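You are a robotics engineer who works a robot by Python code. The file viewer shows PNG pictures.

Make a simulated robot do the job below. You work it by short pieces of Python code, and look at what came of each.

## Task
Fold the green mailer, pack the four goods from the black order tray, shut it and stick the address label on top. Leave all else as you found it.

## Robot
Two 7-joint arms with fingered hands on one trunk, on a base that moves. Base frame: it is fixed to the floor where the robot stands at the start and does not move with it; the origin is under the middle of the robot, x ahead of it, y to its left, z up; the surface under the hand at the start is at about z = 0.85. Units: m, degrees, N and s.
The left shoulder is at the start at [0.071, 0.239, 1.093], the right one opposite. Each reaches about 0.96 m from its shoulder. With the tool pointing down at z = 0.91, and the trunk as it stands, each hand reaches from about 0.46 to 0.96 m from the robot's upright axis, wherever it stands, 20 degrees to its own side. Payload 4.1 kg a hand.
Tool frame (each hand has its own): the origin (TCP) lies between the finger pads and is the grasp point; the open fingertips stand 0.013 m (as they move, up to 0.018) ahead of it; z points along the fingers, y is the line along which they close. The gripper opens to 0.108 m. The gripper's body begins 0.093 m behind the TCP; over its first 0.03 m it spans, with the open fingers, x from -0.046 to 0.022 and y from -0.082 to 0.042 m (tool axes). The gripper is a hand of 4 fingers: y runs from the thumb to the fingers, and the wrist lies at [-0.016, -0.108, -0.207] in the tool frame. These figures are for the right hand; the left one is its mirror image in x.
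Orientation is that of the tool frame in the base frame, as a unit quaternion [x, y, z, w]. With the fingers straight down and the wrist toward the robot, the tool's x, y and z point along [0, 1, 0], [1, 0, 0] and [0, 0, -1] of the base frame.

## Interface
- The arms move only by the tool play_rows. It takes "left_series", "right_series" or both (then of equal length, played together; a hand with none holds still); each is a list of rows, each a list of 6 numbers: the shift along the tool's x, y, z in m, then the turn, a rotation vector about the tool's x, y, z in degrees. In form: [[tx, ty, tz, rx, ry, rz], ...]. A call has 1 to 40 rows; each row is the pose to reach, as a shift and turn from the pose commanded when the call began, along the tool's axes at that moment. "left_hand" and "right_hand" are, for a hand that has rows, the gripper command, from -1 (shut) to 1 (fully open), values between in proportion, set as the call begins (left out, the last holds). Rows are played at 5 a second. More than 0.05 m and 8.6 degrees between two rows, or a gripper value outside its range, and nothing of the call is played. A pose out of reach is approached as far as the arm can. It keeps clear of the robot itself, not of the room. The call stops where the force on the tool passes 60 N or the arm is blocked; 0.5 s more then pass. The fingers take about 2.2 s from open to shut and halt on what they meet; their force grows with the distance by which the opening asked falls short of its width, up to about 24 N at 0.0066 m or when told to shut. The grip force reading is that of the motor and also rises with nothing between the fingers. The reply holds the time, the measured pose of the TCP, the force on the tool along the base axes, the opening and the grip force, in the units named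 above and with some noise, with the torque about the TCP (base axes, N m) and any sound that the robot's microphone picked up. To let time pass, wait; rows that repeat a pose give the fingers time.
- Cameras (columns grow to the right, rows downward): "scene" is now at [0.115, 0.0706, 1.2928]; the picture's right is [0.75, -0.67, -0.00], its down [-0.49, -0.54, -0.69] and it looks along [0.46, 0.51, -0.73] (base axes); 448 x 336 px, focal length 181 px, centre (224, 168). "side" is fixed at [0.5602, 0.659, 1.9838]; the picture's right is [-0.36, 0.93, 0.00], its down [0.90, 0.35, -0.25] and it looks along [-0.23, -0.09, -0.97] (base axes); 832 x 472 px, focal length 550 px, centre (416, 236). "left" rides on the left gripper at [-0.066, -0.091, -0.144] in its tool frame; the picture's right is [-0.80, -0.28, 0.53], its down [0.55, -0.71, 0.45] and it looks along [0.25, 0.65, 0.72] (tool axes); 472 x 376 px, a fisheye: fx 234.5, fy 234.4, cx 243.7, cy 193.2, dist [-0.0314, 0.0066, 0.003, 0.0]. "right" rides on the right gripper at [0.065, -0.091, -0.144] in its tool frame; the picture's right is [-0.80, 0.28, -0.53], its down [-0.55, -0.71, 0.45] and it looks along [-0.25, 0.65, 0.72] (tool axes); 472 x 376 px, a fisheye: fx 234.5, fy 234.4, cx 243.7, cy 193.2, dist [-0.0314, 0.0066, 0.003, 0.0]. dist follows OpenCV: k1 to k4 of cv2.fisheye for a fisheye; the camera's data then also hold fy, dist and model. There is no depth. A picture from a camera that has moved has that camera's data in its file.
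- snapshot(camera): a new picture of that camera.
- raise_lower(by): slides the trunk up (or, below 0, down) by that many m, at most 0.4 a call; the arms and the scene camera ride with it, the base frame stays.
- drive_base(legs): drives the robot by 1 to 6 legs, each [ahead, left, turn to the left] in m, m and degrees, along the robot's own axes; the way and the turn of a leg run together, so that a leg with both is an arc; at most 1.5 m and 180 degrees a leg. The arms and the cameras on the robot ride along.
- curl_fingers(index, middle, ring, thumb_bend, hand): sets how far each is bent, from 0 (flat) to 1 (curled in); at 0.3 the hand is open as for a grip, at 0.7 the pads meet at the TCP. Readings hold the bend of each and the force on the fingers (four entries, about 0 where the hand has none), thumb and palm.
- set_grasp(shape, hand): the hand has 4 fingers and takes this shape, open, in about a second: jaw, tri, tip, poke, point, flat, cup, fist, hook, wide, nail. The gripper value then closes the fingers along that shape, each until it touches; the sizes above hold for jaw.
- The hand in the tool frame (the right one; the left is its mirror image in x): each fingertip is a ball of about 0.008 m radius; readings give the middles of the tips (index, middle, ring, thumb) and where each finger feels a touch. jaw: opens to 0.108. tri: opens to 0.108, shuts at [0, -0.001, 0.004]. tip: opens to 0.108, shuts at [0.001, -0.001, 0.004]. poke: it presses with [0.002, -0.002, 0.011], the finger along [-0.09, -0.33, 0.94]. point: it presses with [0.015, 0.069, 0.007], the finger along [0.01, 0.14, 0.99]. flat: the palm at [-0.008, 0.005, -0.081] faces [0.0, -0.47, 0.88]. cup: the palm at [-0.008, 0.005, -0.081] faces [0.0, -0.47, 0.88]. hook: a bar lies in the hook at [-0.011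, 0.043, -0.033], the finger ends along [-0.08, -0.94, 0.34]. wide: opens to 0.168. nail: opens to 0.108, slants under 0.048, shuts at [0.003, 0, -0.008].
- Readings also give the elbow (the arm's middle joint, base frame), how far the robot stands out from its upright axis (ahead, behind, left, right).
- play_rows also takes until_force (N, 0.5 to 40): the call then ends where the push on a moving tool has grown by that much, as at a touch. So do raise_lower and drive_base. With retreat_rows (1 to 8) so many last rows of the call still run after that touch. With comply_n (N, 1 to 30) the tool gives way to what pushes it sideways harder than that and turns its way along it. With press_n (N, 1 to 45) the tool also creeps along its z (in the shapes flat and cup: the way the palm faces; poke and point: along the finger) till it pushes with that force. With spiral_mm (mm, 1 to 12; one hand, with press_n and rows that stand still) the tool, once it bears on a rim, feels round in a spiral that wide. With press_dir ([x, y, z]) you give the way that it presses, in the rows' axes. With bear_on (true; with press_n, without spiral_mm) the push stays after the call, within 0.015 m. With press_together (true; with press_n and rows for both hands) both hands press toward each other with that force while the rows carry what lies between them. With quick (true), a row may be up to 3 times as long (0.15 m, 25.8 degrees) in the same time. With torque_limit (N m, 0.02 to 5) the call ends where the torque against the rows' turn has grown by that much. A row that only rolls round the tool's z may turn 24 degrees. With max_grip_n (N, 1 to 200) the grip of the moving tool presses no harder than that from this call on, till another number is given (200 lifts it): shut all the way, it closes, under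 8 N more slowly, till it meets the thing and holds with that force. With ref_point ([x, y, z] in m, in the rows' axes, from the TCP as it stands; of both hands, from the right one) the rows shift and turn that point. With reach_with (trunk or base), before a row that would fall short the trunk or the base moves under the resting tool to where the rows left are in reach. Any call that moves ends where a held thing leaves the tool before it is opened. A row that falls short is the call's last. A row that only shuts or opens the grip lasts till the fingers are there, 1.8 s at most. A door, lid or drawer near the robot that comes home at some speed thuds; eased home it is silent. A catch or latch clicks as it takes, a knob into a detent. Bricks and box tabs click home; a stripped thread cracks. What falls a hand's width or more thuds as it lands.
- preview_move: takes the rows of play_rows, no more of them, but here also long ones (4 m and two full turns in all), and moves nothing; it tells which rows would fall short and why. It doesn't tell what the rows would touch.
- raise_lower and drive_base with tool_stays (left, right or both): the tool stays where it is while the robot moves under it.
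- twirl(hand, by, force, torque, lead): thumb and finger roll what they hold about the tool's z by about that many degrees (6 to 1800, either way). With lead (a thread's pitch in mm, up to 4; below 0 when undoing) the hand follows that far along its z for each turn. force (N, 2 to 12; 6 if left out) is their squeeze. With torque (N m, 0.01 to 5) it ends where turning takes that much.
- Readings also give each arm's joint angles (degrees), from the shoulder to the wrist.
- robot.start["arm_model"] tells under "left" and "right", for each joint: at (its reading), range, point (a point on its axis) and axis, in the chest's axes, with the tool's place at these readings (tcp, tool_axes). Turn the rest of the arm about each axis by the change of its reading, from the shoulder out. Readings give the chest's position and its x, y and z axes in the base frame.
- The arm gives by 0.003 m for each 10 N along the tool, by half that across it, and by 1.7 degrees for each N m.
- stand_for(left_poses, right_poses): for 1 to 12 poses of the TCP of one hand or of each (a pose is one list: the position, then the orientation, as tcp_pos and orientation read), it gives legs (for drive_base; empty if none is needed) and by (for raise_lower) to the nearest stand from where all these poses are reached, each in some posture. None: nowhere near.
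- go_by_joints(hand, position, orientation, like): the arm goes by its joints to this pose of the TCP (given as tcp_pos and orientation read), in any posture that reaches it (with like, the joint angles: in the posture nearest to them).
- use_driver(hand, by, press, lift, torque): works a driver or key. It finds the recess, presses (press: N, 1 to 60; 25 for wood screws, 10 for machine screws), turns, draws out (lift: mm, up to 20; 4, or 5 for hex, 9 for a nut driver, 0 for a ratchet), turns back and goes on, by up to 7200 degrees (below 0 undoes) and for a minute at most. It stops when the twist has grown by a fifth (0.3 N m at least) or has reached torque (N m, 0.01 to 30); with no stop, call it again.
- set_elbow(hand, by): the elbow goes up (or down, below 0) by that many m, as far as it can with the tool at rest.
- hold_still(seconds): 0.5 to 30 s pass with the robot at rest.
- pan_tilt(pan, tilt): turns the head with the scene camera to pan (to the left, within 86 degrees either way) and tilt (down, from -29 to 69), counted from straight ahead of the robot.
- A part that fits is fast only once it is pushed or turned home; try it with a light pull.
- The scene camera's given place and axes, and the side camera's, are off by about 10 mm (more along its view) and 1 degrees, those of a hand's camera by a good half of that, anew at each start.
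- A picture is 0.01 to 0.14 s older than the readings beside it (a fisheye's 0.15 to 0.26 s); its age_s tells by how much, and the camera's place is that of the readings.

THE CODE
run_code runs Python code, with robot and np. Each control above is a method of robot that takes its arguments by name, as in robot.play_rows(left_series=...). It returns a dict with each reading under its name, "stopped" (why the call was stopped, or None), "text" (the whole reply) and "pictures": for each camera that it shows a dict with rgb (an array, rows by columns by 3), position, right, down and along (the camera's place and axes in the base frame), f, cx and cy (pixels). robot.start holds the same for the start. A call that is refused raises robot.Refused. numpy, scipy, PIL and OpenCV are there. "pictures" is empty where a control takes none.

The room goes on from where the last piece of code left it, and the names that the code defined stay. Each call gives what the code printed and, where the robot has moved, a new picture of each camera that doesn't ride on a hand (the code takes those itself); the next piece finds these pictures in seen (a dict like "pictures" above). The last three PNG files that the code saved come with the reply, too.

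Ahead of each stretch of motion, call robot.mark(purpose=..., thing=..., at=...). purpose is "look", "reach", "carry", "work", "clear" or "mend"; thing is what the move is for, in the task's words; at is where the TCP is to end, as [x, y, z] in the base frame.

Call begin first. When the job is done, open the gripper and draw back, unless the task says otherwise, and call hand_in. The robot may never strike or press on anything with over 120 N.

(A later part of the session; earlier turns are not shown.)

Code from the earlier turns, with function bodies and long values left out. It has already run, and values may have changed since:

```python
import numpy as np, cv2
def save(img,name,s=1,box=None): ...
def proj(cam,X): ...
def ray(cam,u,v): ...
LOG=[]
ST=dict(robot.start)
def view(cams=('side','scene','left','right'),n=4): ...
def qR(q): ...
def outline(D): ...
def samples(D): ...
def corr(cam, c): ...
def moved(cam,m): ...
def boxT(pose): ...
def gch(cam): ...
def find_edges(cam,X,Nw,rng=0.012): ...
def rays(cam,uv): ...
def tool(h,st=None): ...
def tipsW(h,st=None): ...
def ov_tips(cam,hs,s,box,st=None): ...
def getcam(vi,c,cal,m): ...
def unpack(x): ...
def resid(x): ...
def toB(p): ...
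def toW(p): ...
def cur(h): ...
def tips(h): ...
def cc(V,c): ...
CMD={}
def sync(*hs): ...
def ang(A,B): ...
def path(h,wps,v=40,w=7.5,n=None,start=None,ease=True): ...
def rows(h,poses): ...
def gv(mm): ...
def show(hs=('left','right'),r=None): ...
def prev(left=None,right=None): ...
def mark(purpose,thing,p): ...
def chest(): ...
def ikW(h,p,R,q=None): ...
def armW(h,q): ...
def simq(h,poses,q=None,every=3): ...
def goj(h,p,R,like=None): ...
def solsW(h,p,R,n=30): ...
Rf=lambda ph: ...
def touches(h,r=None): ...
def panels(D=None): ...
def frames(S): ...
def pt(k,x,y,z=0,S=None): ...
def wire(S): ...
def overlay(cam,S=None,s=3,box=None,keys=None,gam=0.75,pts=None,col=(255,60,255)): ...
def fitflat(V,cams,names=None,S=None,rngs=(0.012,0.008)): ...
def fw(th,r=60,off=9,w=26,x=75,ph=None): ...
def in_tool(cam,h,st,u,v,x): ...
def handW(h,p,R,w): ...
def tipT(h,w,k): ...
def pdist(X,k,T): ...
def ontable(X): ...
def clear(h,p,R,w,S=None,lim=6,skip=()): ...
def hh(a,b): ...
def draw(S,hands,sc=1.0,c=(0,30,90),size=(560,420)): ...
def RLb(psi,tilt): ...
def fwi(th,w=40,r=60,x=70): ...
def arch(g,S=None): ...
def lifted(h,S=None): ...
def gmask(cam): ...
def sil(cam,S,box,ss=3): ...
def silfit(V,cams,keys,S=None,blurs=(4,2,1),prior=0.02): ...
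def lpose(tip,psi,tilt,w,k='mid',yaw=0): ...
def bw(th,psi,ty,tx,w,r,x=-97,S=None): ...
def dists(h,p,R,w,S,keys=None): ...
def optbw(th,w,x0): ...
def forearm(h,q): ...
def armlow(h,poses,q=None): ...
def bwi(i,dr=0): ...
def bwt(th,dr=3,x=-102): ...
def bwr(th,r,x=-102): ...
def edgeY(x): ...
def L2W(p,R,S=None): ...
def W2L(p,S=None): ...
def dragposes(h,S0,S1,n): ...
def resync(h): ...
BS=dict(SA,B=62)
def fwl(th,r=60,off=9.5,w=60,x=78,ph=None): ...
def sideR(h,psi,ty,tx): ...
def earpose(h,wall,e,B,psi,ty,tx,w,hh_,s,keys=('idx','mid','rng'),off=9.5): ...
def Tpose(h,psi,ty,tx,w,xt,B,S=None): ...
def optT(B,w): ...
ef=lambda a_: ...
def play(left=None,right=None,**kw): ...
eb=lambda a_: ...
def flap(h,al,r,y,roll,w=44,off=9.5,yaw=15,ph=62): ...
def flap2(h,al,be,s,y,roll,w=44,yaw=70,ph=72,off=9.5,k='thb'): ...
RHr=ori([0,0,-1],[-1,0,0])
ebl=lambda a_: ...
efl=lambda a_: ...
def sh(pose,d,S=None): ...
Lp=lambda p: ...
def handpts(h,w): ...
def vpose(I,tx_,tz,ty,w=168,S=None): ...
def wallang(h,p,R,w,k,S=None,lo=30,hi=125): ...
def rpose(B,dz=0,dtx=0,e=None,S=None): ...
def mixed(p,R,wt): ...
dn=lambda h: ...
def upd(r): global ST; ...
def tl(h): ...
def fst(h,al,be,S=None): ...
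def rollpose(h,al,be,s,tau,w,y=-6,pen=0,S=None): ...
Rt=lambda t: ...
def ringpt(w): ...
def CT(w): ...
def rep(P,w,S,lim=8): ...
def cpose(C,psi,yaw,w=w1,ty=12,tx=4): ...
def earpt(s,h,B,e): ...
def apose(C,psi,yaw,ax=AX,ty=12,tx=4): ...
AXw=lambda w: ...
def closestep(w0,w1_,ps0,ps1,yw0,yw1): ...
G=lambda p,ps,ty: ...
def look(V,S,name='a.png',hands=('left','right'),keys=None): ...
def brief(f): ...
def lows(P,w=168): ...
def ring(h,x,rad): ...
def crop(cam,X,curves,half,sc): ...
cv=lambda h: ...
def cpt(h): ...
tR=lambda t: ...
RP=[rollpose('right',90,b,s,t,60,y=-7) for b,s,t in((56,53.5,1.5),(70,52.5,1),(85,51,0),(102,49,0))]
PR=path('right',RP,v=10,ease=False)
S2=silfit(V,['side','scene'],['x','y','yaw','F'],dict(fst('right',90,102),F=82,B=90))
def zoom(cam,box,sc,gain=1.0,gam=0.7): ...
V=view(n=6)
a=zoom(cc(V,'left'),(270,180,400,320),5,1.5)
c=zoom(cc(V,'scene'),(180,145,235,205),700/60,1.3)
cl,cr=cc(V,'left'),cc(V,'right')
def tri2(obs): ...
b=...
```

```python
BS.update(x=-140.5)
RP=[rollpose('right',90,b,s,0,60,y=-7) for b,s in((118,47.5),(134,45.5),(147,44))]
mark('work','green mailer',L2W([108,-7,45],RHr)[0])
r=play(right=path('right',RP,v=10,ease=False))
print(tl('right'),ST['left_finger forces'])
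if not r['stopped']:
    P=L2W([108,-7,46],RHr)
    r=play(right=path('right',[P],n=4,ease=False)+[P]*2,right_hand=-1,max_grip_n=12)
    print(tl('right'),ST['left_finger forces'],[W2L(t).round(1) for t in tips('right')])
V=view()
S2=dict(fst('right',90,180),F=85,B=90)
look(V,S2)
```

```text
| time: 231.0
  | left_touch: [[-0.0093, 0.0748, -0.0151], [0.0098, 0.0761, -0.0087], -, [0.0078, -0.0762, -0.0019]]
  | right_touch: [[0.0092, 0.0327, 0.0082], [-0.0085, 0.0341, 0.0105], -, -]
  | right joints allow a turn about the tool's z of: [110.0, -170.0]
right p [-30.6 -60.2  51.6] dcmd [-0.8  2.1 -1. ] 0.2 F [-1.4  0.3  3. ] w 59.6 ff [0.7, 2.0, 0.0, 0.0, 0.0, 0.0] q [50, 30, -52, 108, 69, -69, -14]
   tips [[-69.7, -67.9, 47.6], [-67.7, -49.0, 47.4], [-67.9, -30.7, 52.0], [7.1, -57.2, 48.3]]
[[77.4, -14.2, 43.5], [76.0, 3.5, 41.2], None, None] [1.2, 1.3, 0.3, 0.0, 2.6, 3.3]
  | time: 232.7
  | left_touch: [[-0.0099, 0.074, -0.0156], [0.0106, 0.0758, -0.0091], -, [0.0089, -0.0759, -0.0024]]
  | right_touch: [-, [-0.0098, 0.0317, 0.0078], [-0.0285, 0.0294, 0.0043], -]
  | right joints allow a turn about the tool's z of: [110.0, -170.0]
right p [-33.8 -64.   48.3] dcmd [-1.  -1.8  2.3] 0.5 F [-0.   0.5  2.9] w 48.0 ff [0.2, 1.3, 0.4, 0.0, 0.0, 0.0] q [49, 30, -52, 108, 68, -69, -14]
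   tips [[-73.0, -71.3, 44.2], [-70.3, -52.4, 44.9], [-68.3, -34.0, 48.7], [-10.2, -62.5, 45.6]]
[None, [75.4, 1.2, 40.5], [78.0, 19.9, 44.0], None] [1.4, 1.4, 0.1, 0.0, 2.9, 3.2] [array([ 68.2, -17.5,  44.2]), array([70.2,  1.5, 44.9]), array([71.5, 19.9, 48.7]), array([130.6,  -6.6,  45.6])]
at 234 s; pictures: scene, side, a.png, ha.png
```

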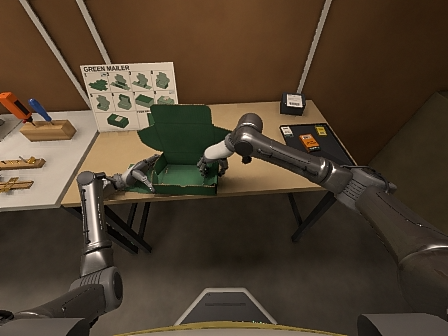

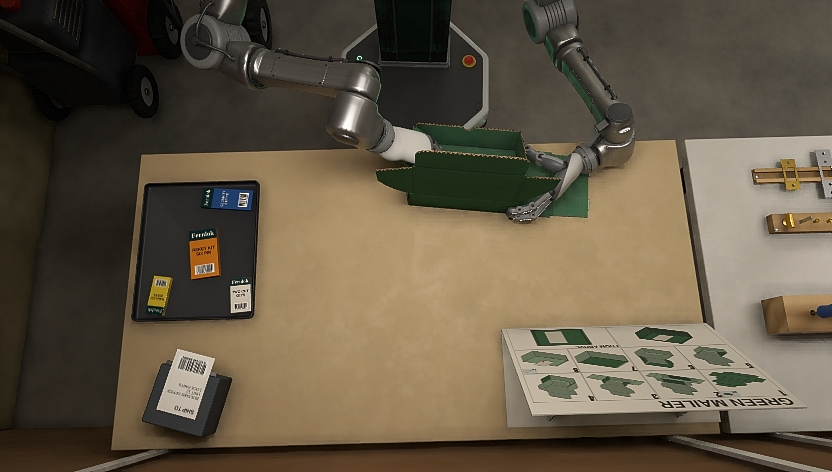

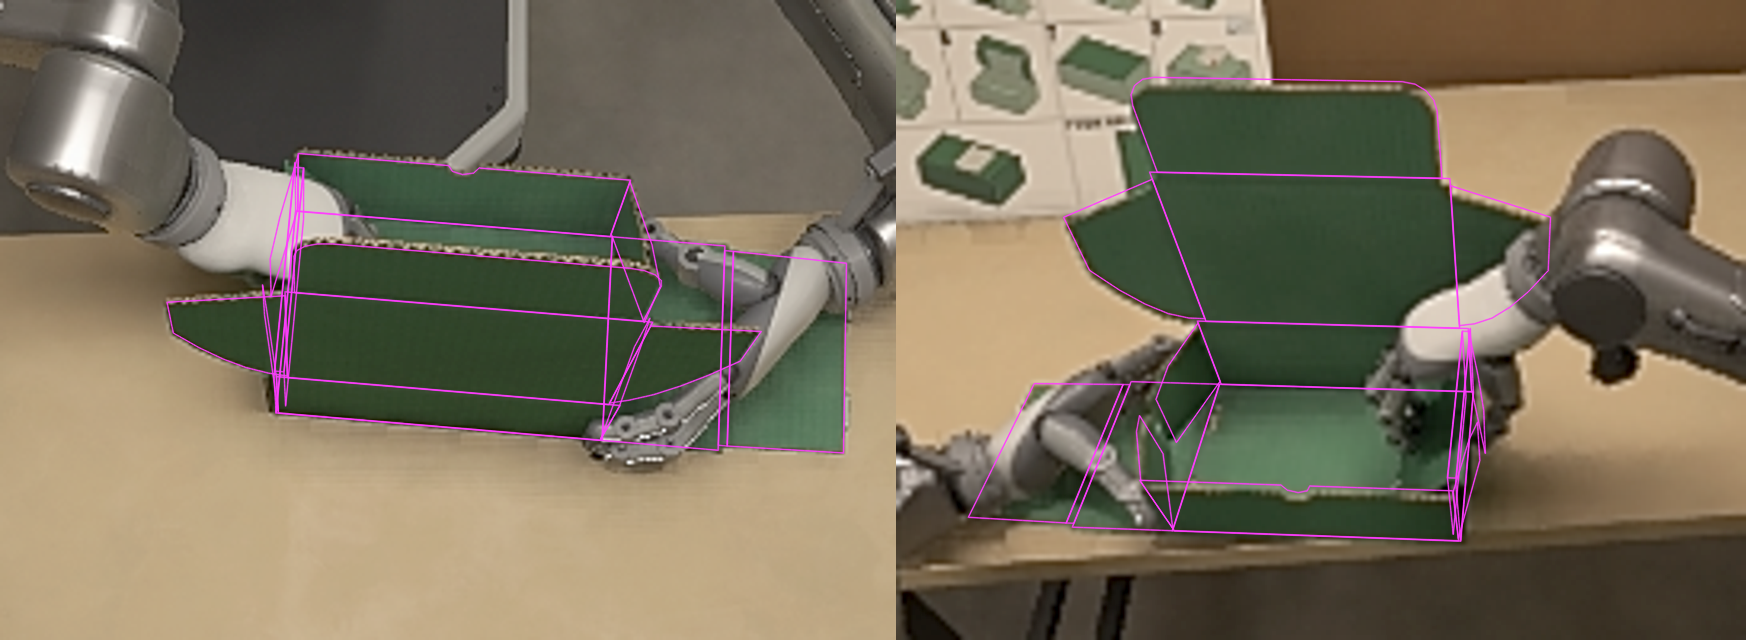

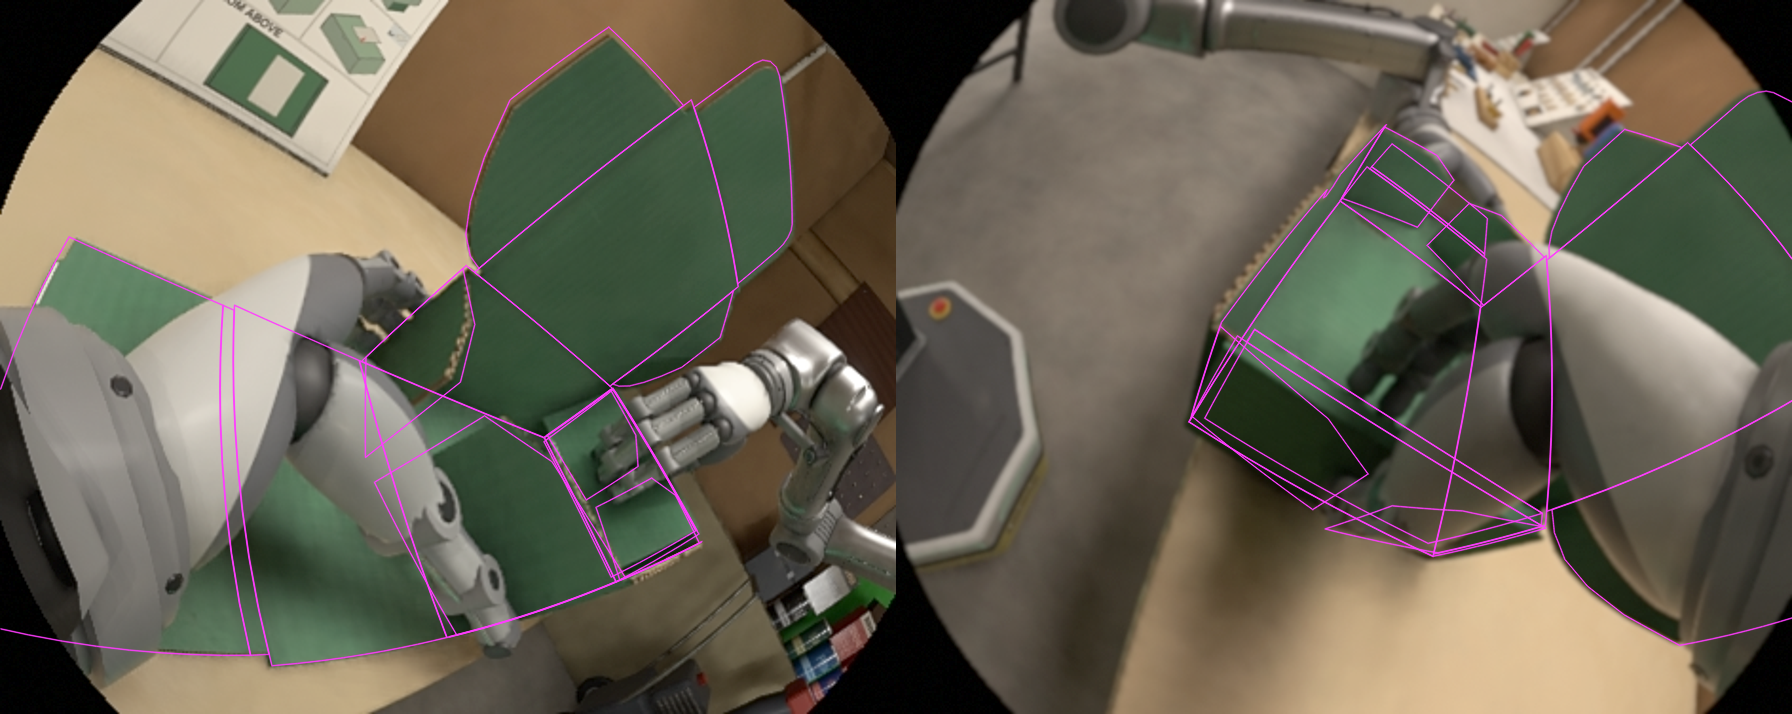

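```python
r=play(right=[CMD['right']]*12,right_hand=-1,max_grip_n=20)
print(tl('right'),ST['left_finger forces'],[W2L(t).round(1) for t in tips('right')],ST['right_finger_force'])
```

```text
| time: 236.9
  | left_touch: [[-0.0077, 0.0745, -0.0148], [0.0104, 0.0745, -0.0088], -, [0.0081, -0.0756, -0.0047]]
  | right_touch: [[0.0088, 0.0185, 0.0053], [-0.0098, 0.0178, 0.0049], [-0.0271, 0.0173, 0.0019], [0.0013, -0.0019, 0.0015]]
  | right joints allow a turn about the tool's z of: [110.0, -170.0]
right p [-30.9 -62.   45.8] dcmd [ 3.   2.1 -1.6] 0.1 F [ 8.9 -0.1  0.9] w 25.7 ff [4.2, 0.9, 0.7, 0.0, 15.3, 0.0] q [49, 30, -52, 108, 68, -69, -14]
   tips [[-55.0, -68.4, 42.4], [-54.7, -50.8, 42.6], [-54.1, -33.6, 46.1], [-23.4, -62.7, 44.8]]
[[91.4, -15.4, 40.4], [92.2, 3.2, 40.8], [92.8, 20.5, 43.8], [111.9, -8.1, 44.3]] [1.1, 1.1, 0.0, 0.0, 4.0, 2.7] [array([ 86.1, -14. ,  42.4]), array([85.7,  3.6, 42.6]), array([85.7, 20.8, 46.1]), array([117.4,  -7.2,  44.8])] 19.2
at 237 s; pictures: scene, side
```

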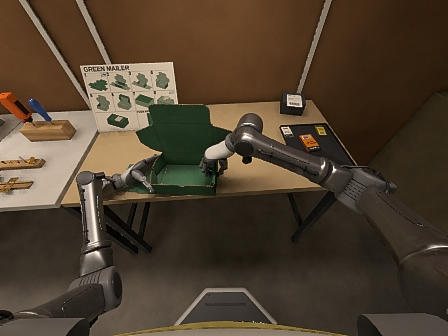

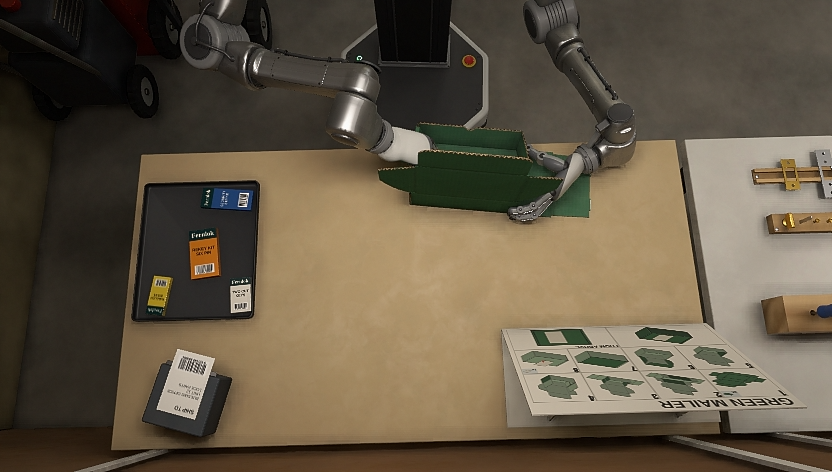

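```python
CMD['right']=cur('right');P=sh(CMD['right'],[4,0,0])
r=play(right=path('right',[P],n=3,ease=False)+[P]*7,right_hand=-1,max_grip_n=24)
print(tl('right'),ST['left_finger forces'],[W2L(t).round(1) for t in tips('right')],ST['right_finger_force'])
```

```text
| time: 239.7
  | left_touch: [[-0.0087, 0.0737, -0.0155], [0.0098, 0.0746, -0.009], -, [0.0087, -0.0761, -0.0045]]
  | right_touch: [[0.009, 0.017, 0.0037], [-0.0095, 0.0172, 0.0043], [-0.0267, 0.0162, 0.0004], [0.0019, 0.0012, 0.0012]]
  | right joints allow a turn about the tool's z of: [110.0, -170.0]
right p [-27.9 -63.   46.3] dcmd [-1.  -0.8  0.5] 0.5 F [4.2 0.4 0.1] w 19.9 ff [7.1, 2.9, 2.5, 0.1, 17.3, 0.1] q [49, 31, -52, 108, 68, -69, -14]
   tips [[-50.7, -70.5, 42.9], [-49.4, -52.4, 43.1], [-48.8, -35.0, 47.5], [-23.9, -65.6, 44.8]]
[[95.8, -16.6, 42.6], [95.8, 1.9, 42.0], [96.8, 19.2, 46.0], [111.7, -9.5, 45.1]] [1.0, 0.9, 0.1, 0.0, 4.5, 3.1] [array([ 90.4, -15.9,  42.9]), array([91. ,  2.2, 43.1]), array([91.1, 19.6, 47.5]), array([117. , -10.1,  44.8])] 24.4
at 240 s; pictures: scene, side
```

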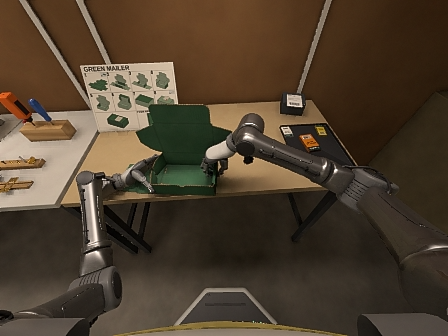

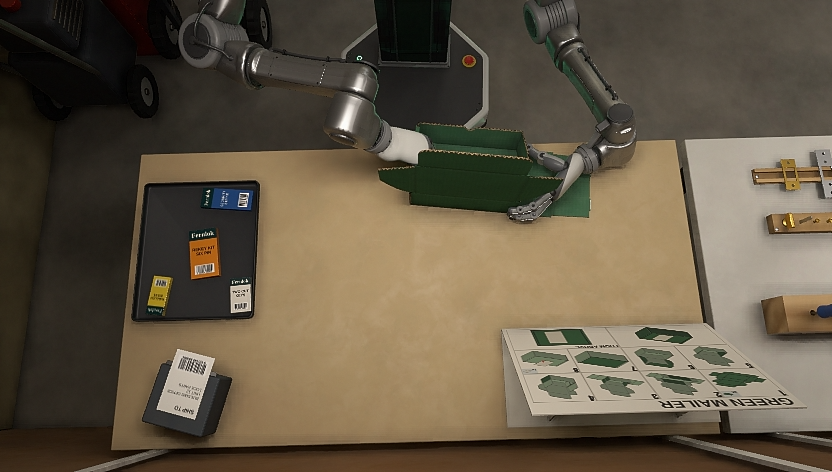

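```python
print(ST['text'])
V=view(n=6)
a=zoom(cc(V,'left'),(260,180,400,320),5,1.5);b=zoom(cc(V,'right'),(120,120,320,320),3.5,1.5);c=zoom(cc(V,'scene'),(180,145,235,205),700/60,1.3)
save(np.hstack([a,b,c[:700]]),'z.png')
S2=silfit(V,['side','scene'],['x','y','yaw','F'],dict(fst('right',90,172),F=85,B=90))
look(V,S2)
```

```text
time: 239.7
left_tcp_pos: [0.1053, 0.6964, 0.8862]
left_orientation: [0.478, 0.576, -0.43, 0.505]
left_force: [-2.4, 5.3, 4.3]
left_mean force: [-1.66, 5.42, 4.01]
left_moment: [0.44, 0.23, -0.17]
left_grip_width: 0.1487
left_finger_force: 4.8
left_shape: wide
left_bend: [0.19, 0.2, 0.17, 0.08]
left_finger forces: [1.0, 0.9, 0.1, 0.0, 4.5, 3.1]
left_fingertips: [[-0.0077, 0.082, -0.011], [0.01, 0.0815, -0.0109], [0.028, 0.0832, -0.0146], [0.0103, -0.0808, -0.0073]]
left_touch: [[-0.0087, 0.0737, -0.0155], [0.0098, 0.0746, -0.009], -, [0.0087, -0.0761, -0.0045]]
left_joint angles: [12.9, 12.5, 24.0, 91.3, 88.9, -84.7, 14.7]
left_elbow: [-0.297, 0.6491, 0.8896]
right_tcp_pos: [0.1569, 0.4879, 0.8987]
right_orientation: [-0.137, 0.991, 0.0, 0.002]
right_force: [1.7, -3.9, 0.1]
right_mean force: [1.39, -4.33, 0.02]
right_moment: [-0.05, 0.04, 0.06]
right_grip_width: 0.0199
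right_finger_force: 24.4
right_shape: jaw
right_bend: [0.6, 0.6, 0.6, 0.74]
right_finger forces: [7.1, 2.9, 2.5, 0.1, 17.3, 0.1]
right_fingertips: [[0.0084, 0.0225, 0.0034], [-0.0097, 0.0219, 0.0032], [-0.0271, 0.0219, -0.0011], [0.0025, -0.0041, 0.0015]]
right_touch: [[0.009, 0.017, 0.0037], [-0.0095, 0.0172, 0.0043], [-0.0267, 0.0162, 0.0004], [0.0019, 0.0012, 0.0012]]
right_joint angles: [49.0, 30.6, -52.3, 107.9, 68.4, -69.0, -14.4]
right_elbow: [0.1172, 0.0587, 1.0497]
right joints allow a turn about the tool's z of: [110.0, -170.0]
trunk travel left (down, up): [-0.751, 0.189]
robot x, y, heading: [-0.3637, 0.2774, 19.1]
stands out: [0.685, 0.289, 0.518, 0.44]
chest position: [-0.3622, 0.2812, 1.2434]
chest axes: [[0.9442, 0.3294, -0.0034], [-0.3294, 0.9442, -0.0006], [0.003, 0.0017, 1.0]]
head pan, tilt: [0.0, 50.0]
{'x': -145.0, 'y': -52.7, 'yaw': -2.2, 'F': 85.9}
at 240 s; pictures: a.png, ha.png
```

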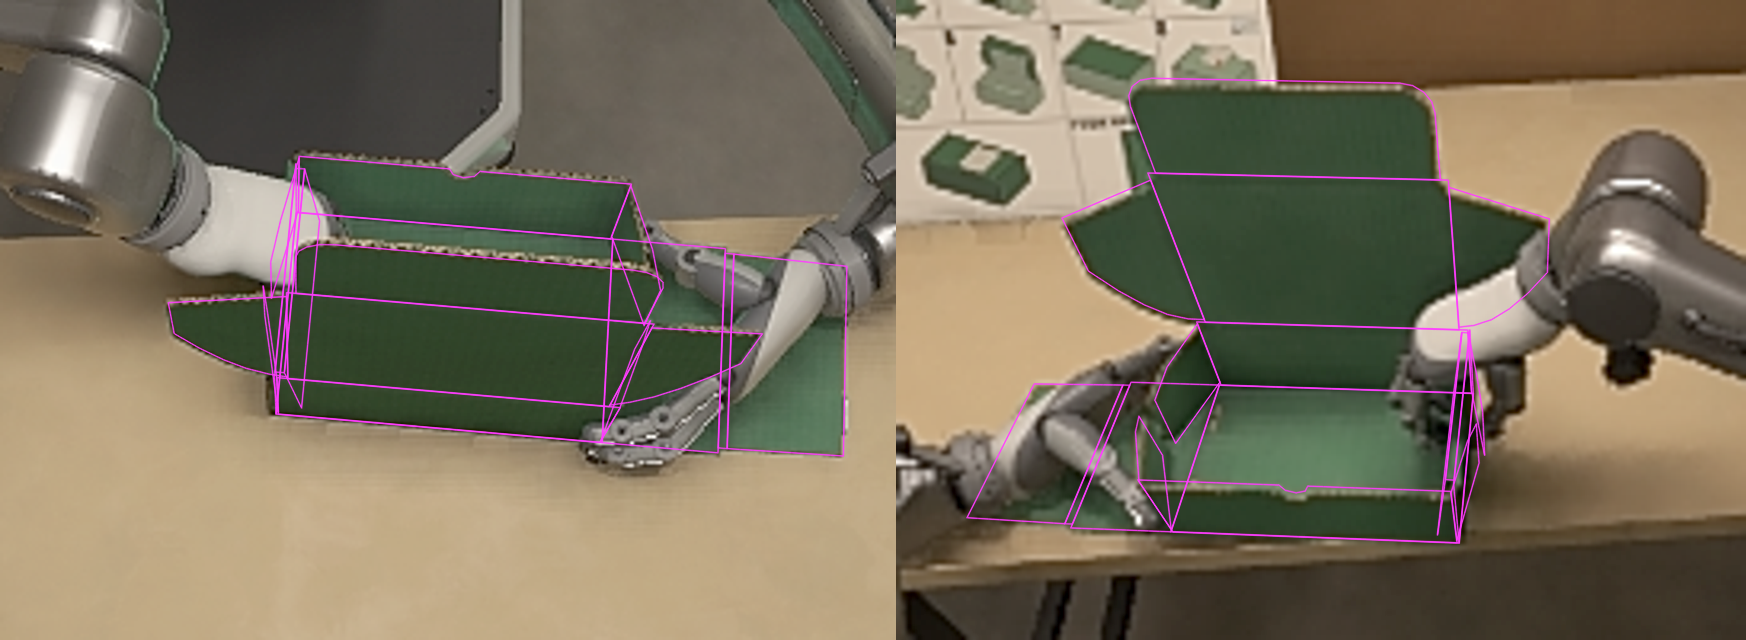

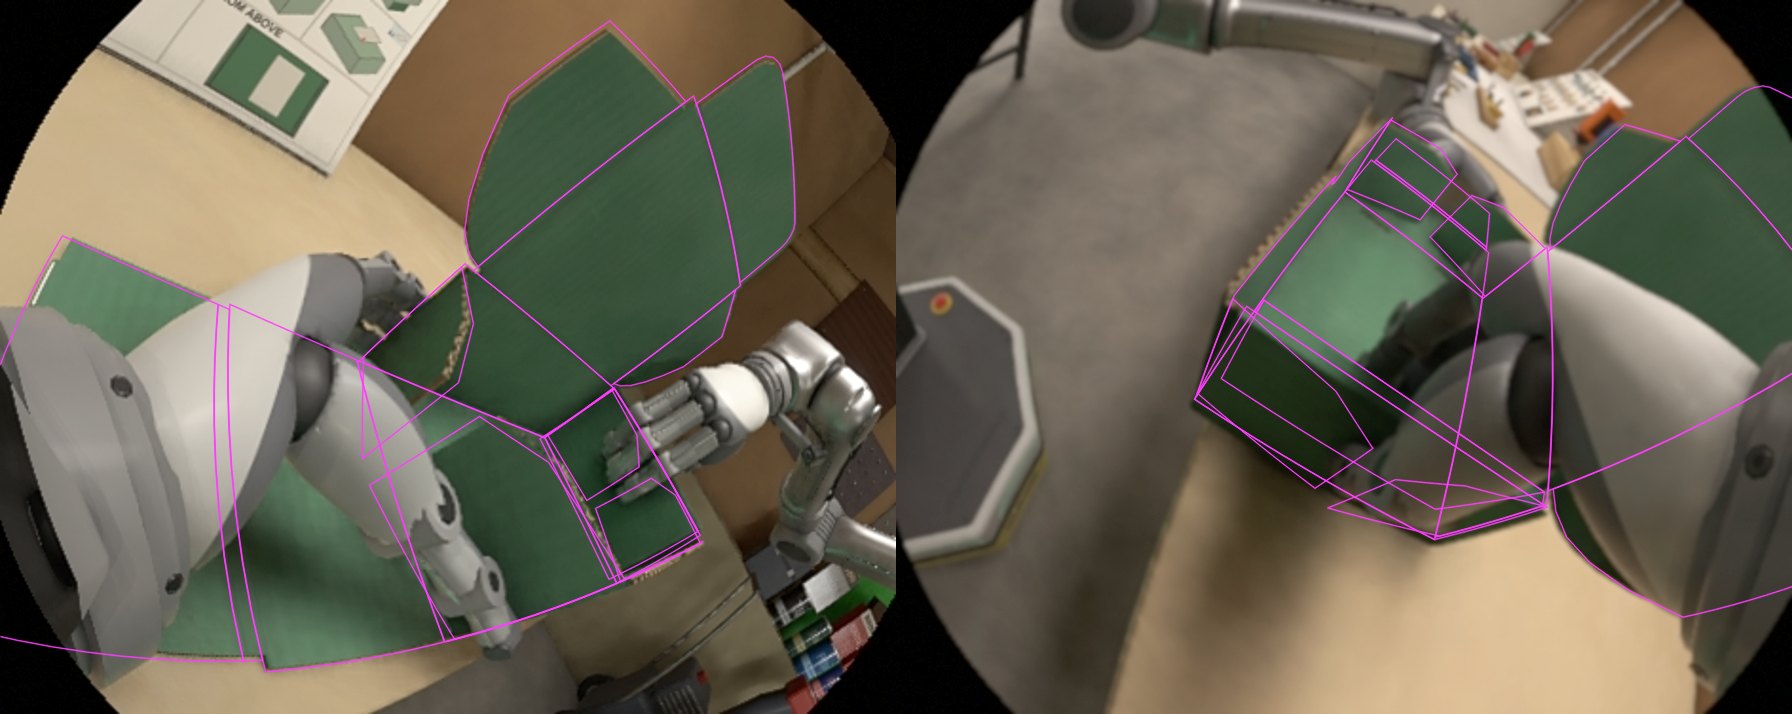

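```python
save(np.hstack([a,b,c[:700]]),'z.png')
```

```text
at 240 s; pictures: none, as the robot has not moved
```

```python
a=zoom(cc(V,'left'),(260,180,400,320),5,2.0);b=zoom(cc(V,'right'),(130,110,310,290),700/180,2.0);c=zoom(cc(V,'scene'),(185,150,235,200),14,1.6)
save(np.hstack([a,b[:700],c[:700]]),'z2.png')
```

```text
at 240 s; pictures: none, as the robot has not moved
```

```python
save(np.hstack([a,b[:700],c[:700]]),'z.png',0.9)
```

```text
at 240 s; pictures: z.png
```

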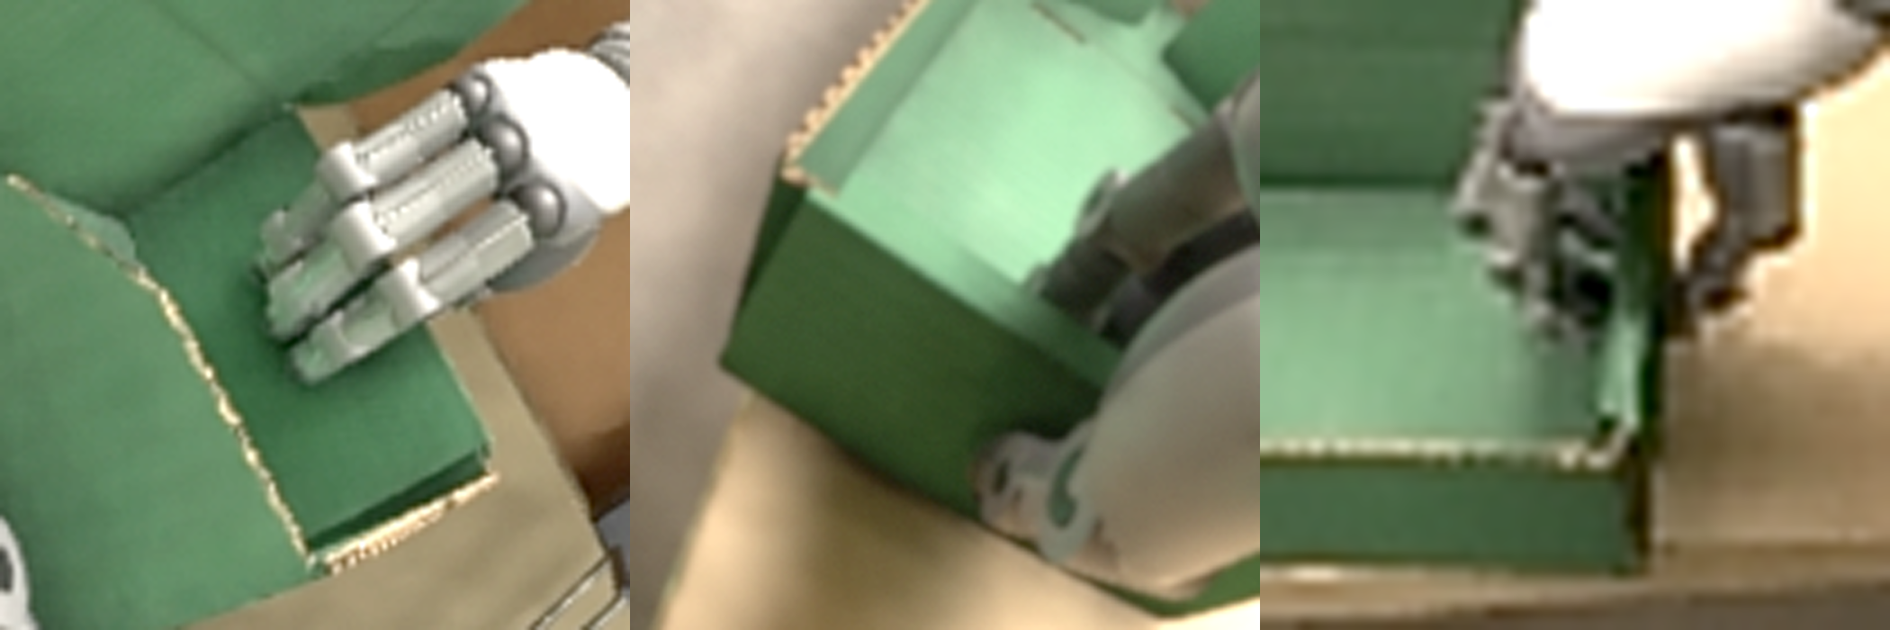

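```python
BS.update(x=-143.5,y=-52.5,yaw=-2.2,F=85.5,B=90)
cl,cr=cc(V,'left'),cc(V,'right')
print(W2L(toW(cl['position'])),W2L(toW(cr['position'])),W2L(toW(cc(V,'scene')['position'])))
def onplane(cam,u,v,ax,val):
    o=W2L(toW(cam['position']));e=W2L(toW(cam['position']+ray(cam,u,v)*0.1))-o;return (o+e*(val-o[ax])/e[ax]).round(1)
a=zoom(cl,(275,195,385,315),8,2.2,0.8);b=zoom(cr,(150,135,270,255),8,1.6,0.8)
save(np.hstack([a,b]),'z.png')
```

```text
[-250.4661263   -82.60943103  119.23362936] [202.13764996 -67.00272912 191.2868819 ] [ 167.12302015 -425.96693319  594.93769886]
at 240 s; pictures: z.png
```

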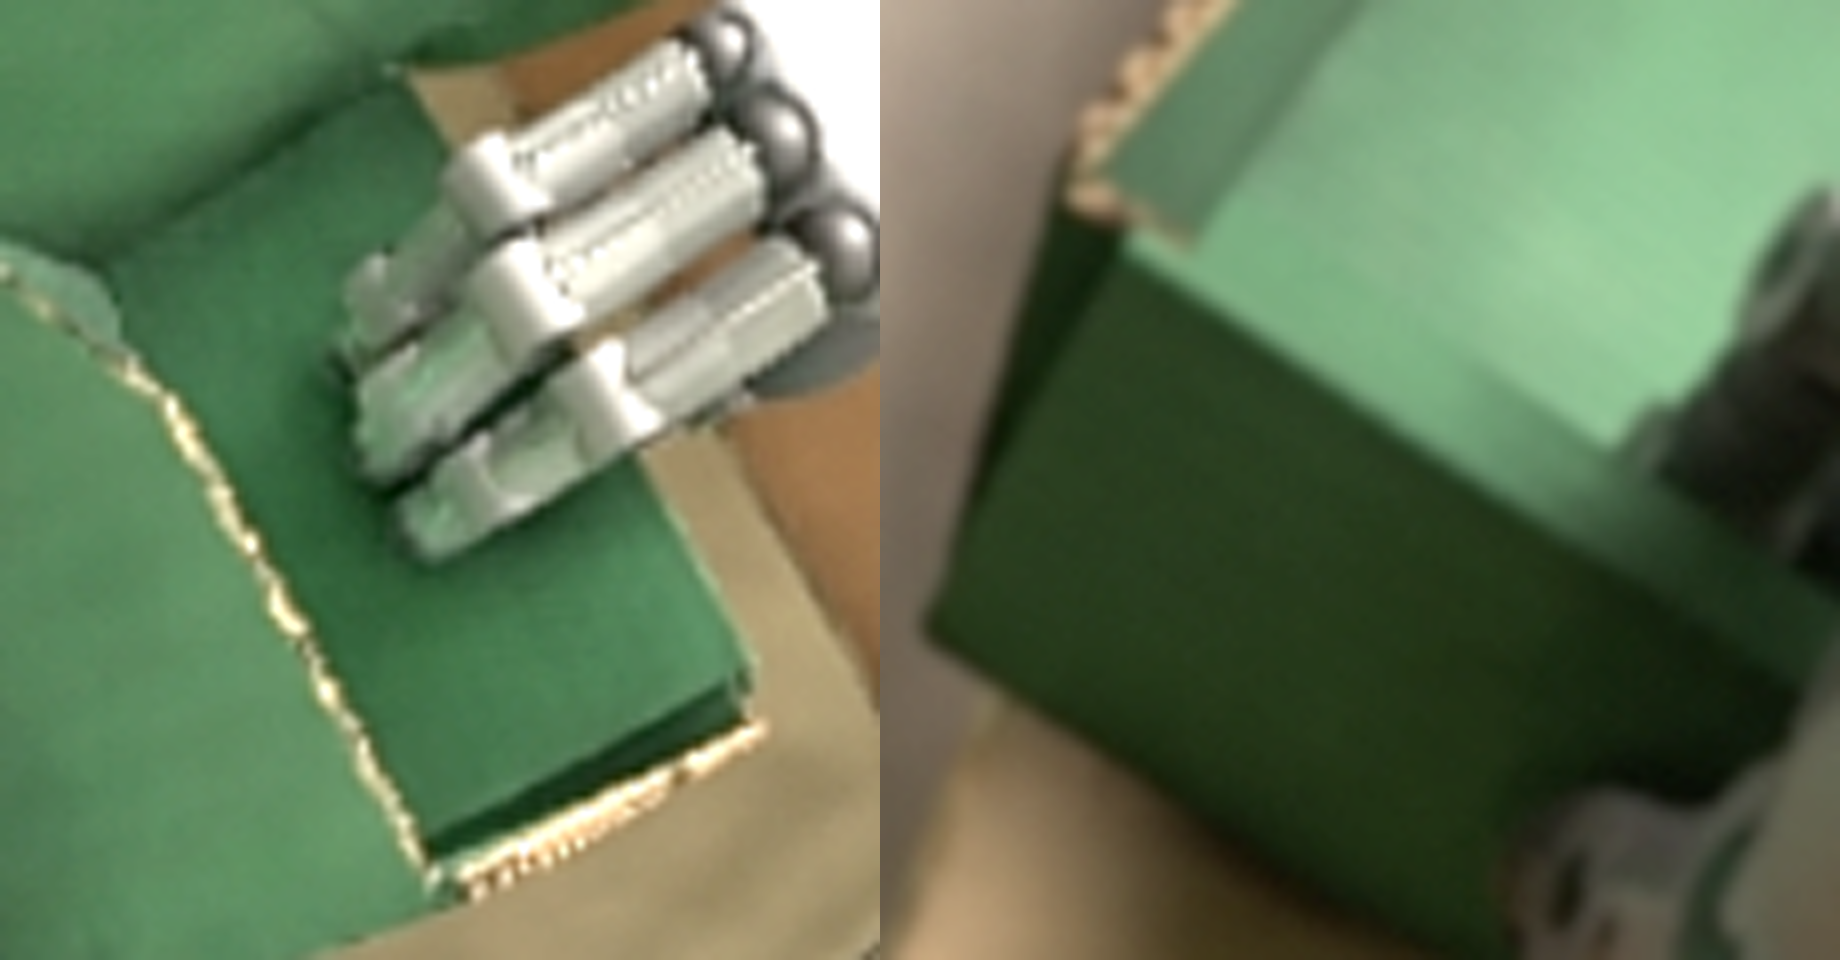

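```python
pl=lambda x,y:(275+(x+.5)/8-.5,195+(y+.5)/8-.5)
pr=lambda x,y:(150+(x-880+.5)/8-.5,135+(y+.5)/8-.5)
print('foot back',onplane(cl,*pl(108,265),2,2.5),onplane(cl,*pl(108,265),1,68.5))
print('foot mid',onplane(cl,*pl(122,335),2,2.5))
print('inner top front',onplane(cl,*pl(742,668),1,-70.5),onplane(cl,*pl(742,668),0,103))
print('inner top back',onplane(cl,*pl(400,85),1,70.5),onplane(cl,*pl(400,85),0,103))
for n,q in(('outer top a',(1125,255)),('outer top b',(1700,620)),('inner top a',(1195,248)),('inner top b',(1610,450)),('inner top c',(1800,575))):
    print(n,onplane(cr,*pr(*q),2,80))
print('outer foot',onplane(cr,*pr(925,630),2,1),onplane(cr,*pr(1300,865),2,1))
X,e=tri2([(cl,*pl(742,668)),(cr,*pr(1195,248))]);print(W2L(X),e)
X,e=tri2([(cl,*pl(762,730)),(cr,*pr(1075,195))]);print(W2L(X),e)
```

```text
foot back [118.1  79.8   2.5] [92.4 68.5 10.7]
foot mid [104.4  58.5   2.5]
inner top front [ 65.6 -70.5  84.7] [103.  -69.1  80.6]
inner top back [109.4  70.5  79.9] [103.   67.8  80.6]
outer top a [115.3 -74.2  80. ]
outer top b [113.7 -21.1  80. ]
inner top a [111.  -70.2  80. ]
inner top b [104.2 -33.5  80. ]
inner top c [103.7 -13.9  80. ]
outer foot [112.9 -73.8   1. ] [112.7 -24.    1. ]
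[110.7099735  -69.46993443  79.72532988] [0.4, 1.1]
[111.21665252 -80.79170786  77.46960924] [0.3, 0.7]
at 240 s; pictures: none, as the robot has not moved
```

```python
CMD['right']=cur('right');print(W2L(CMD['right'][0]))
mark('work','green mailer',L2W([110,-9,21],RHr)[0])
r=play(right=path('right',[L2W([107,-10,46],RHr)],n=2,ease=False)+path('right',[L2W([105,-10,21],RHr)],n=4,start=L2W([107,-10,46],RHr)),rg=21)
print(tl('right'),ST['left_finger forces'],[W2L(t).round(1) for t in tips('right')],ST['right_finger_force'])
if not r['stopped']:
    P=L2W([110,-10,21],RHr)
    r=play(right=[CMD['right']]*3+path('right',[P],n=5,ease=False)+[P]*3,right_hand=-1,max_grip_n=200)
    print(tl('right'),ST['left_finger forces'],[W2L(t).round(1) for t in tips('right')],ST['right_finger_force'])
```

```text
[115.8877013   -6.00881593  46.3       ]
  | time: 241.4
  | left_touch: [[-0.0094, 0.074, -0.016], [0.0094, 0.0745, -0.0088], -, [0.0093, -0.0753, -0.004]]
  | right_touch: [[0.0075, 0.0138, 0.0054], -, [-0.027, 0.0138, 0.0019], [0.0002, -0.0081, 0.0033]]
  | right joints allow a turn about the tool's z of: [120.0, -170.0]
right p [-37.4 -65.2  26.4] dcmd [1.6 1.3 5.4] 0.3 F [ 8.1 -0.6  6.3] w 22.7 ff [0.8, 0.1, 0.6, 0.0, 9.3, 0.0] q [48, 29, -54, 106, 66, -68, -15]
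   tips [[-58.2, -73.4, 22.8], [-58.9, -54.7, 23.2], [-55.6, -36.8, 26.5], [-23.5, -65.8, 22.5]]
[[92.7, -16.2, 20.9], None, [92.8, 18.4, 24.6], [114.6, -8.9, 23.1]] [1.2, 0.9, 0.1, 0.1, 4.7, 3.0] [array([ 86. , -17.6,  22.8]), array([84.6,  1.1, 23.2]), array([87.3, 19.1, 26.5]), array([120.4,  -8.7,  22.5])] 5.3
  | time: 244.3
  | left_touch: [-, [0.0095, 0.0737, -0.0092], -, [0.0095, -0.0775, -0.0057]]
  | right_touch: [[0.0078, 0.009, 0.0035], [-0.0103, 0.0085, 0.0027], [-0.0264, 0.0088, -0.0009], [0.0022, -0.0002, 0.0021]]
  | right joints allow a turn about the tool's z of: [120.0, -170.0]
right p [-33.1 -65.6  23.3] dcmd [0.9 1.1 2.3] 0.1 F [5.  1.7 1.5] w 14.4 ff [8.1, 3.0, 2.3, 0.1, 18.2, 0.1] q [47, 29, -54, 106, 66, -67, -15]
   tips [[-47.0, -72.5, 20.5], [-46.7, -55.0, 20.1], [-47.3, -37.7, 24.5], [-28.9, -68.5, 20.4]]
[[101.8, -16.6, 19.8], [102.3, 1.4, 20.6], [102.0, 17.5, 24.2], [111.0, -11.0, 21.2]] [0.1, 0.9, 0.1, 0.0, 7.6, 3.3] [array([ 97.2, -16.2,  20.5]), array([96.8,  1.3, 20.1]), array([95.5, 18.5, 24.5]), array([115.1, -11.6,  20.4])] 23.8
at 244 s; pictures: scene, side
```

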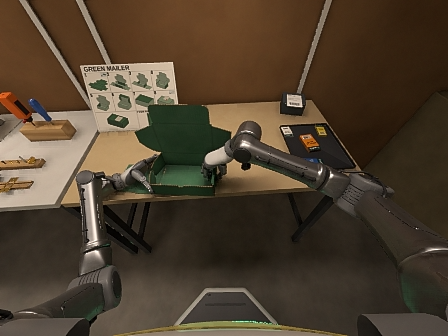

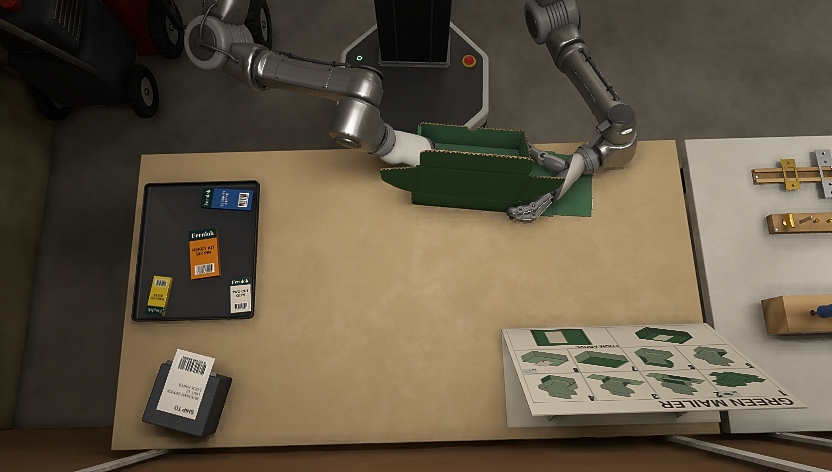

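```python
CMD['right']=cur('right');P=sh(CMD['right'],[2,0,-3])
r=play(right=path('right',[P],n=2,ease=False)+[P]*5,press_n=22)
print(tl('right'),ST['left_finger forces'],[W2L(t).round(1) for t in tips('right')],ST['right_finger_force'])
print([k for k in r if 'sound' in k or 'heard' in k])
V=view(n=6);cl,cr=cc(V,'left'),cc(V,'right')
a=zoom(cl,(275,195,385,315),7,2.2,0.8);b=zoom(cr,(130,90,290,250),840/160,1.6,0.8)
save(np.hstack([a,b]),'z.png')
```

```text
| time: 246.2
  | left_touch: [[-0.0084, 0.0741, -0.0155], [0.0101, 0.0748, -0.009], -, [0.0093, -0.0781, -0.0059]]
  | right_touch: [[0.0081, 0.0097, 0.002], [-0.0096, 0.0101, 0.0017], [-0.0276, 0.01, 0.0003], [0.0018, 0.0017, 0.0022]]
  | right joints allow a turn about the tool's z of: [120.0, -170.0]
right p [-31.6 -67.1  21.1] dcmd [1.1 0.  6.6] 0.0 F [ 6.9  0.3 21.9] w 15.9 ff [10.8, 4.1, 3.2, 0.0, 25.2, 0.1] q [47, 30, -54, 106, 67, -67, -16]
   tips [[-47.4, -74.1, 19.8], [-47.0, -56.3, 18.6], [-45.8, -39.3, 21.8], [-28.4, -69.3, 20.6]]
[[102.7, -18.4, 19.1], [102.3, -0.7, 19.5], [102.4, 17.2, 21.0], [110.6, -12.1, 18.9]] [0.4, 1.1, 0.1, 0.0, 7.2, 2.8] [array([ 96.9, -17.9,  19.8]), array([96.6, -0.1, 18.6]), array([97.1, 17. , 21.8]), array([115.7, -12.4,  20.6])] 24.2
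[]
at 246 s; pictures: scene, side, z.png
```

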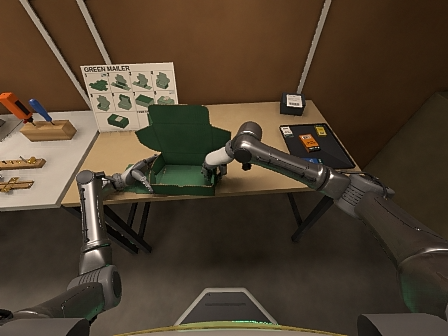

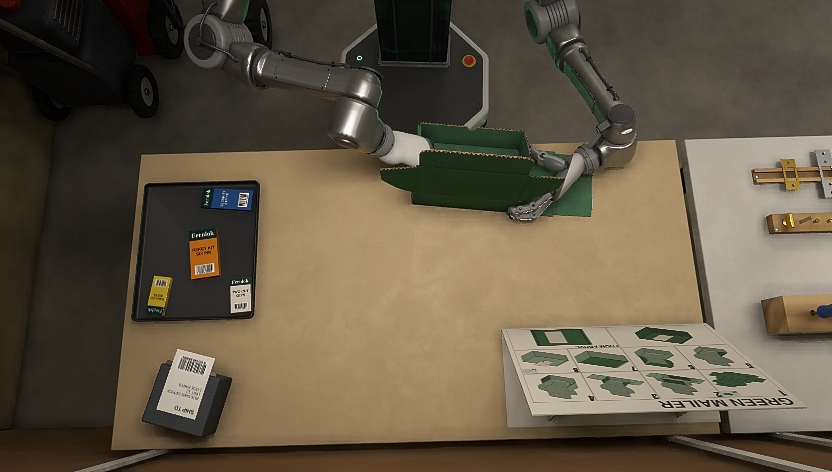

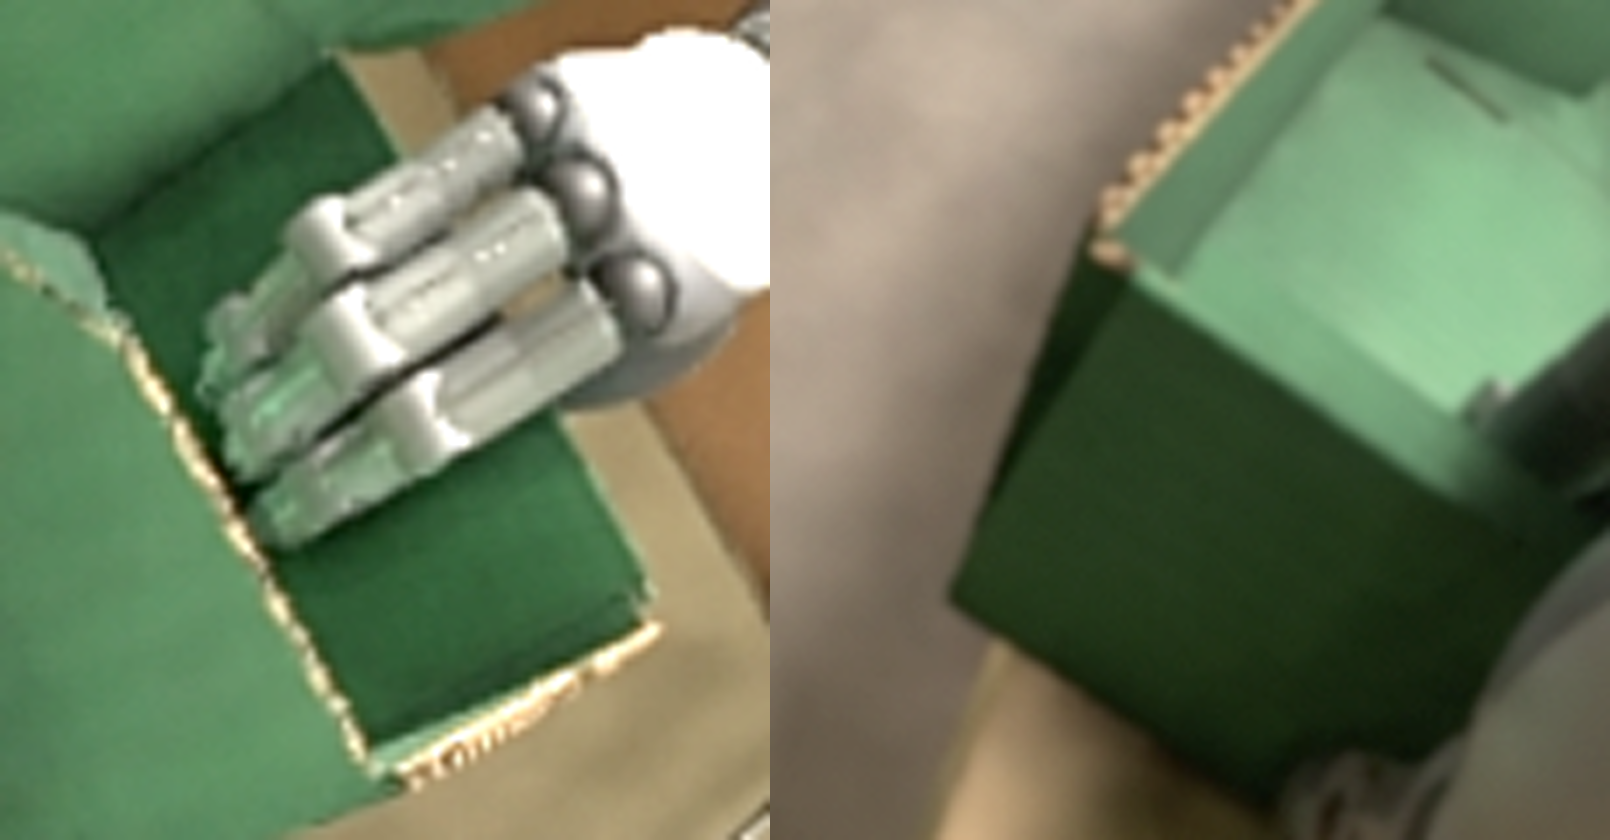

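```python
import re
for i,x in enumerate(LOG):
    for l in x['text'].split('\n'):
        if re.search('click|sound|heard|thud|snap|micro',l,re.I): print(i,x['time'],l)
print(ST['text'])
pr=lambda x,y:(130+(x-770+.5)/5.25-.5,90+(y+.5)/5.25-.5)
pl=lambda x,y:(275+(x+.5)/7-.5,195+(y+.5)/7-.5)
for n,q in(('outer top a',(1135,285)),('outer top b',(1470,505)),('inner top a',(1178,275)),('inner top b',(1450,415))):
    print(n,onplane(cr,*pr(*q),2,80))
print('outer foot',onplane(cr,*pr(948,600),2,1),onplane(cr,*pr(1200,770),2,1))
print('foot back',onplane(cl,*pl(90,235),2,2.5),onplane(cl,*pl(112,305),2,2.5))
```

```text
time: 246.2
left_tcp_pos: [0.1031, 0.6966, 0.8858]
left_orientation: [0.482, 0.573, -0.432, 0.503]
left_force: [-2.1, 6.6, 2.5]
left_mean force: [-2.46, 7.35, 3.35]
left_moment: [0.38, 0.23, -0.59]
left_grip_width: 0.1494
left_finger_force: 5.6
left_shape: wide
left_bend: [0.2, 0.2, 0.17, 0.0]
left_finger forces: [0.4, 1.1, 0.1, 0.0, 7.2, 2.8]
left_fingertips: [[-0.0081, 0.0807, -0.0116], [0.011, 0.0806, -0.0092], [0.028, 0.0832, -0.0146], [0.0097, -0.082, -0.009]]
left_touch: [[-0.0084, 0.0741, -0.0155], [0.0101, 0.0748, -0.009], -, [0.0093, -0.0781, -0.0059]]
left_joint angles: [13.3, 12.8, 23.9, 90.4, 89.2, -85.2, 14.3]
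left_elbow: [-0.2953, 0.6563, 0.8942]
right_tcp_pos: [0.1518, 0.4901, 0.8735]
right_orientation: [-0.137, 0.991, 0.004, 0.002]
right_force: [2.4, -6.5, 21.9]
right_mean force: [3.0, -6.04, 21.65]
right_moment: [0.13, 0.01, 0.11]
right_grip_width: 0.0159
right_finger_force: 24.2
right_shape: jaw
right_bend: [0.67, 0.66, 0.65, 0.73]
right_finger forces: [10.8, 4.1, 3.2, 0.0, 25.2, 0.1]
right_fingertips: [[0.0076, 0.0155, 0.0014], [-0.0102, 0.0158, 0.0027], [-0.0273, 0.0153, -0.0004], [0.0021, -0.0033, 0.0005]]
right_touch: [[0.0081, 0.0097, 0.002], [-0.0096, 0.0101, 0.0017], [-0.0276, 0.01, 0.0003], [0.0018, 0.0017, 0.0022]]
right_joint angles: [47.1, 29.5, -53.8, 105.9, 66.7, -66.6, -16.3]
right_elbow: [0.1086, 0.0579, 1.0337]
right joints allow a turn about the tool's z of: [120.0, -170.0]
trunk travel left (down, up): [-0.751, 0.189]
robot x, y, heading: [-0.3637, 0.2774, 19.1]
stands out: [0.684, 0.289, 0.52, 0.436]
chest position: [-0.3652, 0.2792, 1.2449]
chest axes: [[0.9442, 0.3293, -0.0015], [-0.3293, 0.9442, -0.0005], [0.0013, 0.0009, 1.0]]
head pan, tilt: [0.0, 50.0]
outer top a [113.3 -74.9  80. ]
outer top b [111.6 -34.3  80. ]
inner top a [108.6 -72.1  80. ]
inner top b [102. -40.  80.]
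outer foot [109.7 -74.6   1. ] [111.1 -28.4   1. ]
foot back [112.6  75.3   2.5] [102.5  52.4   2.5]
at 246 s; pictures: none, as the robot has not moved
```

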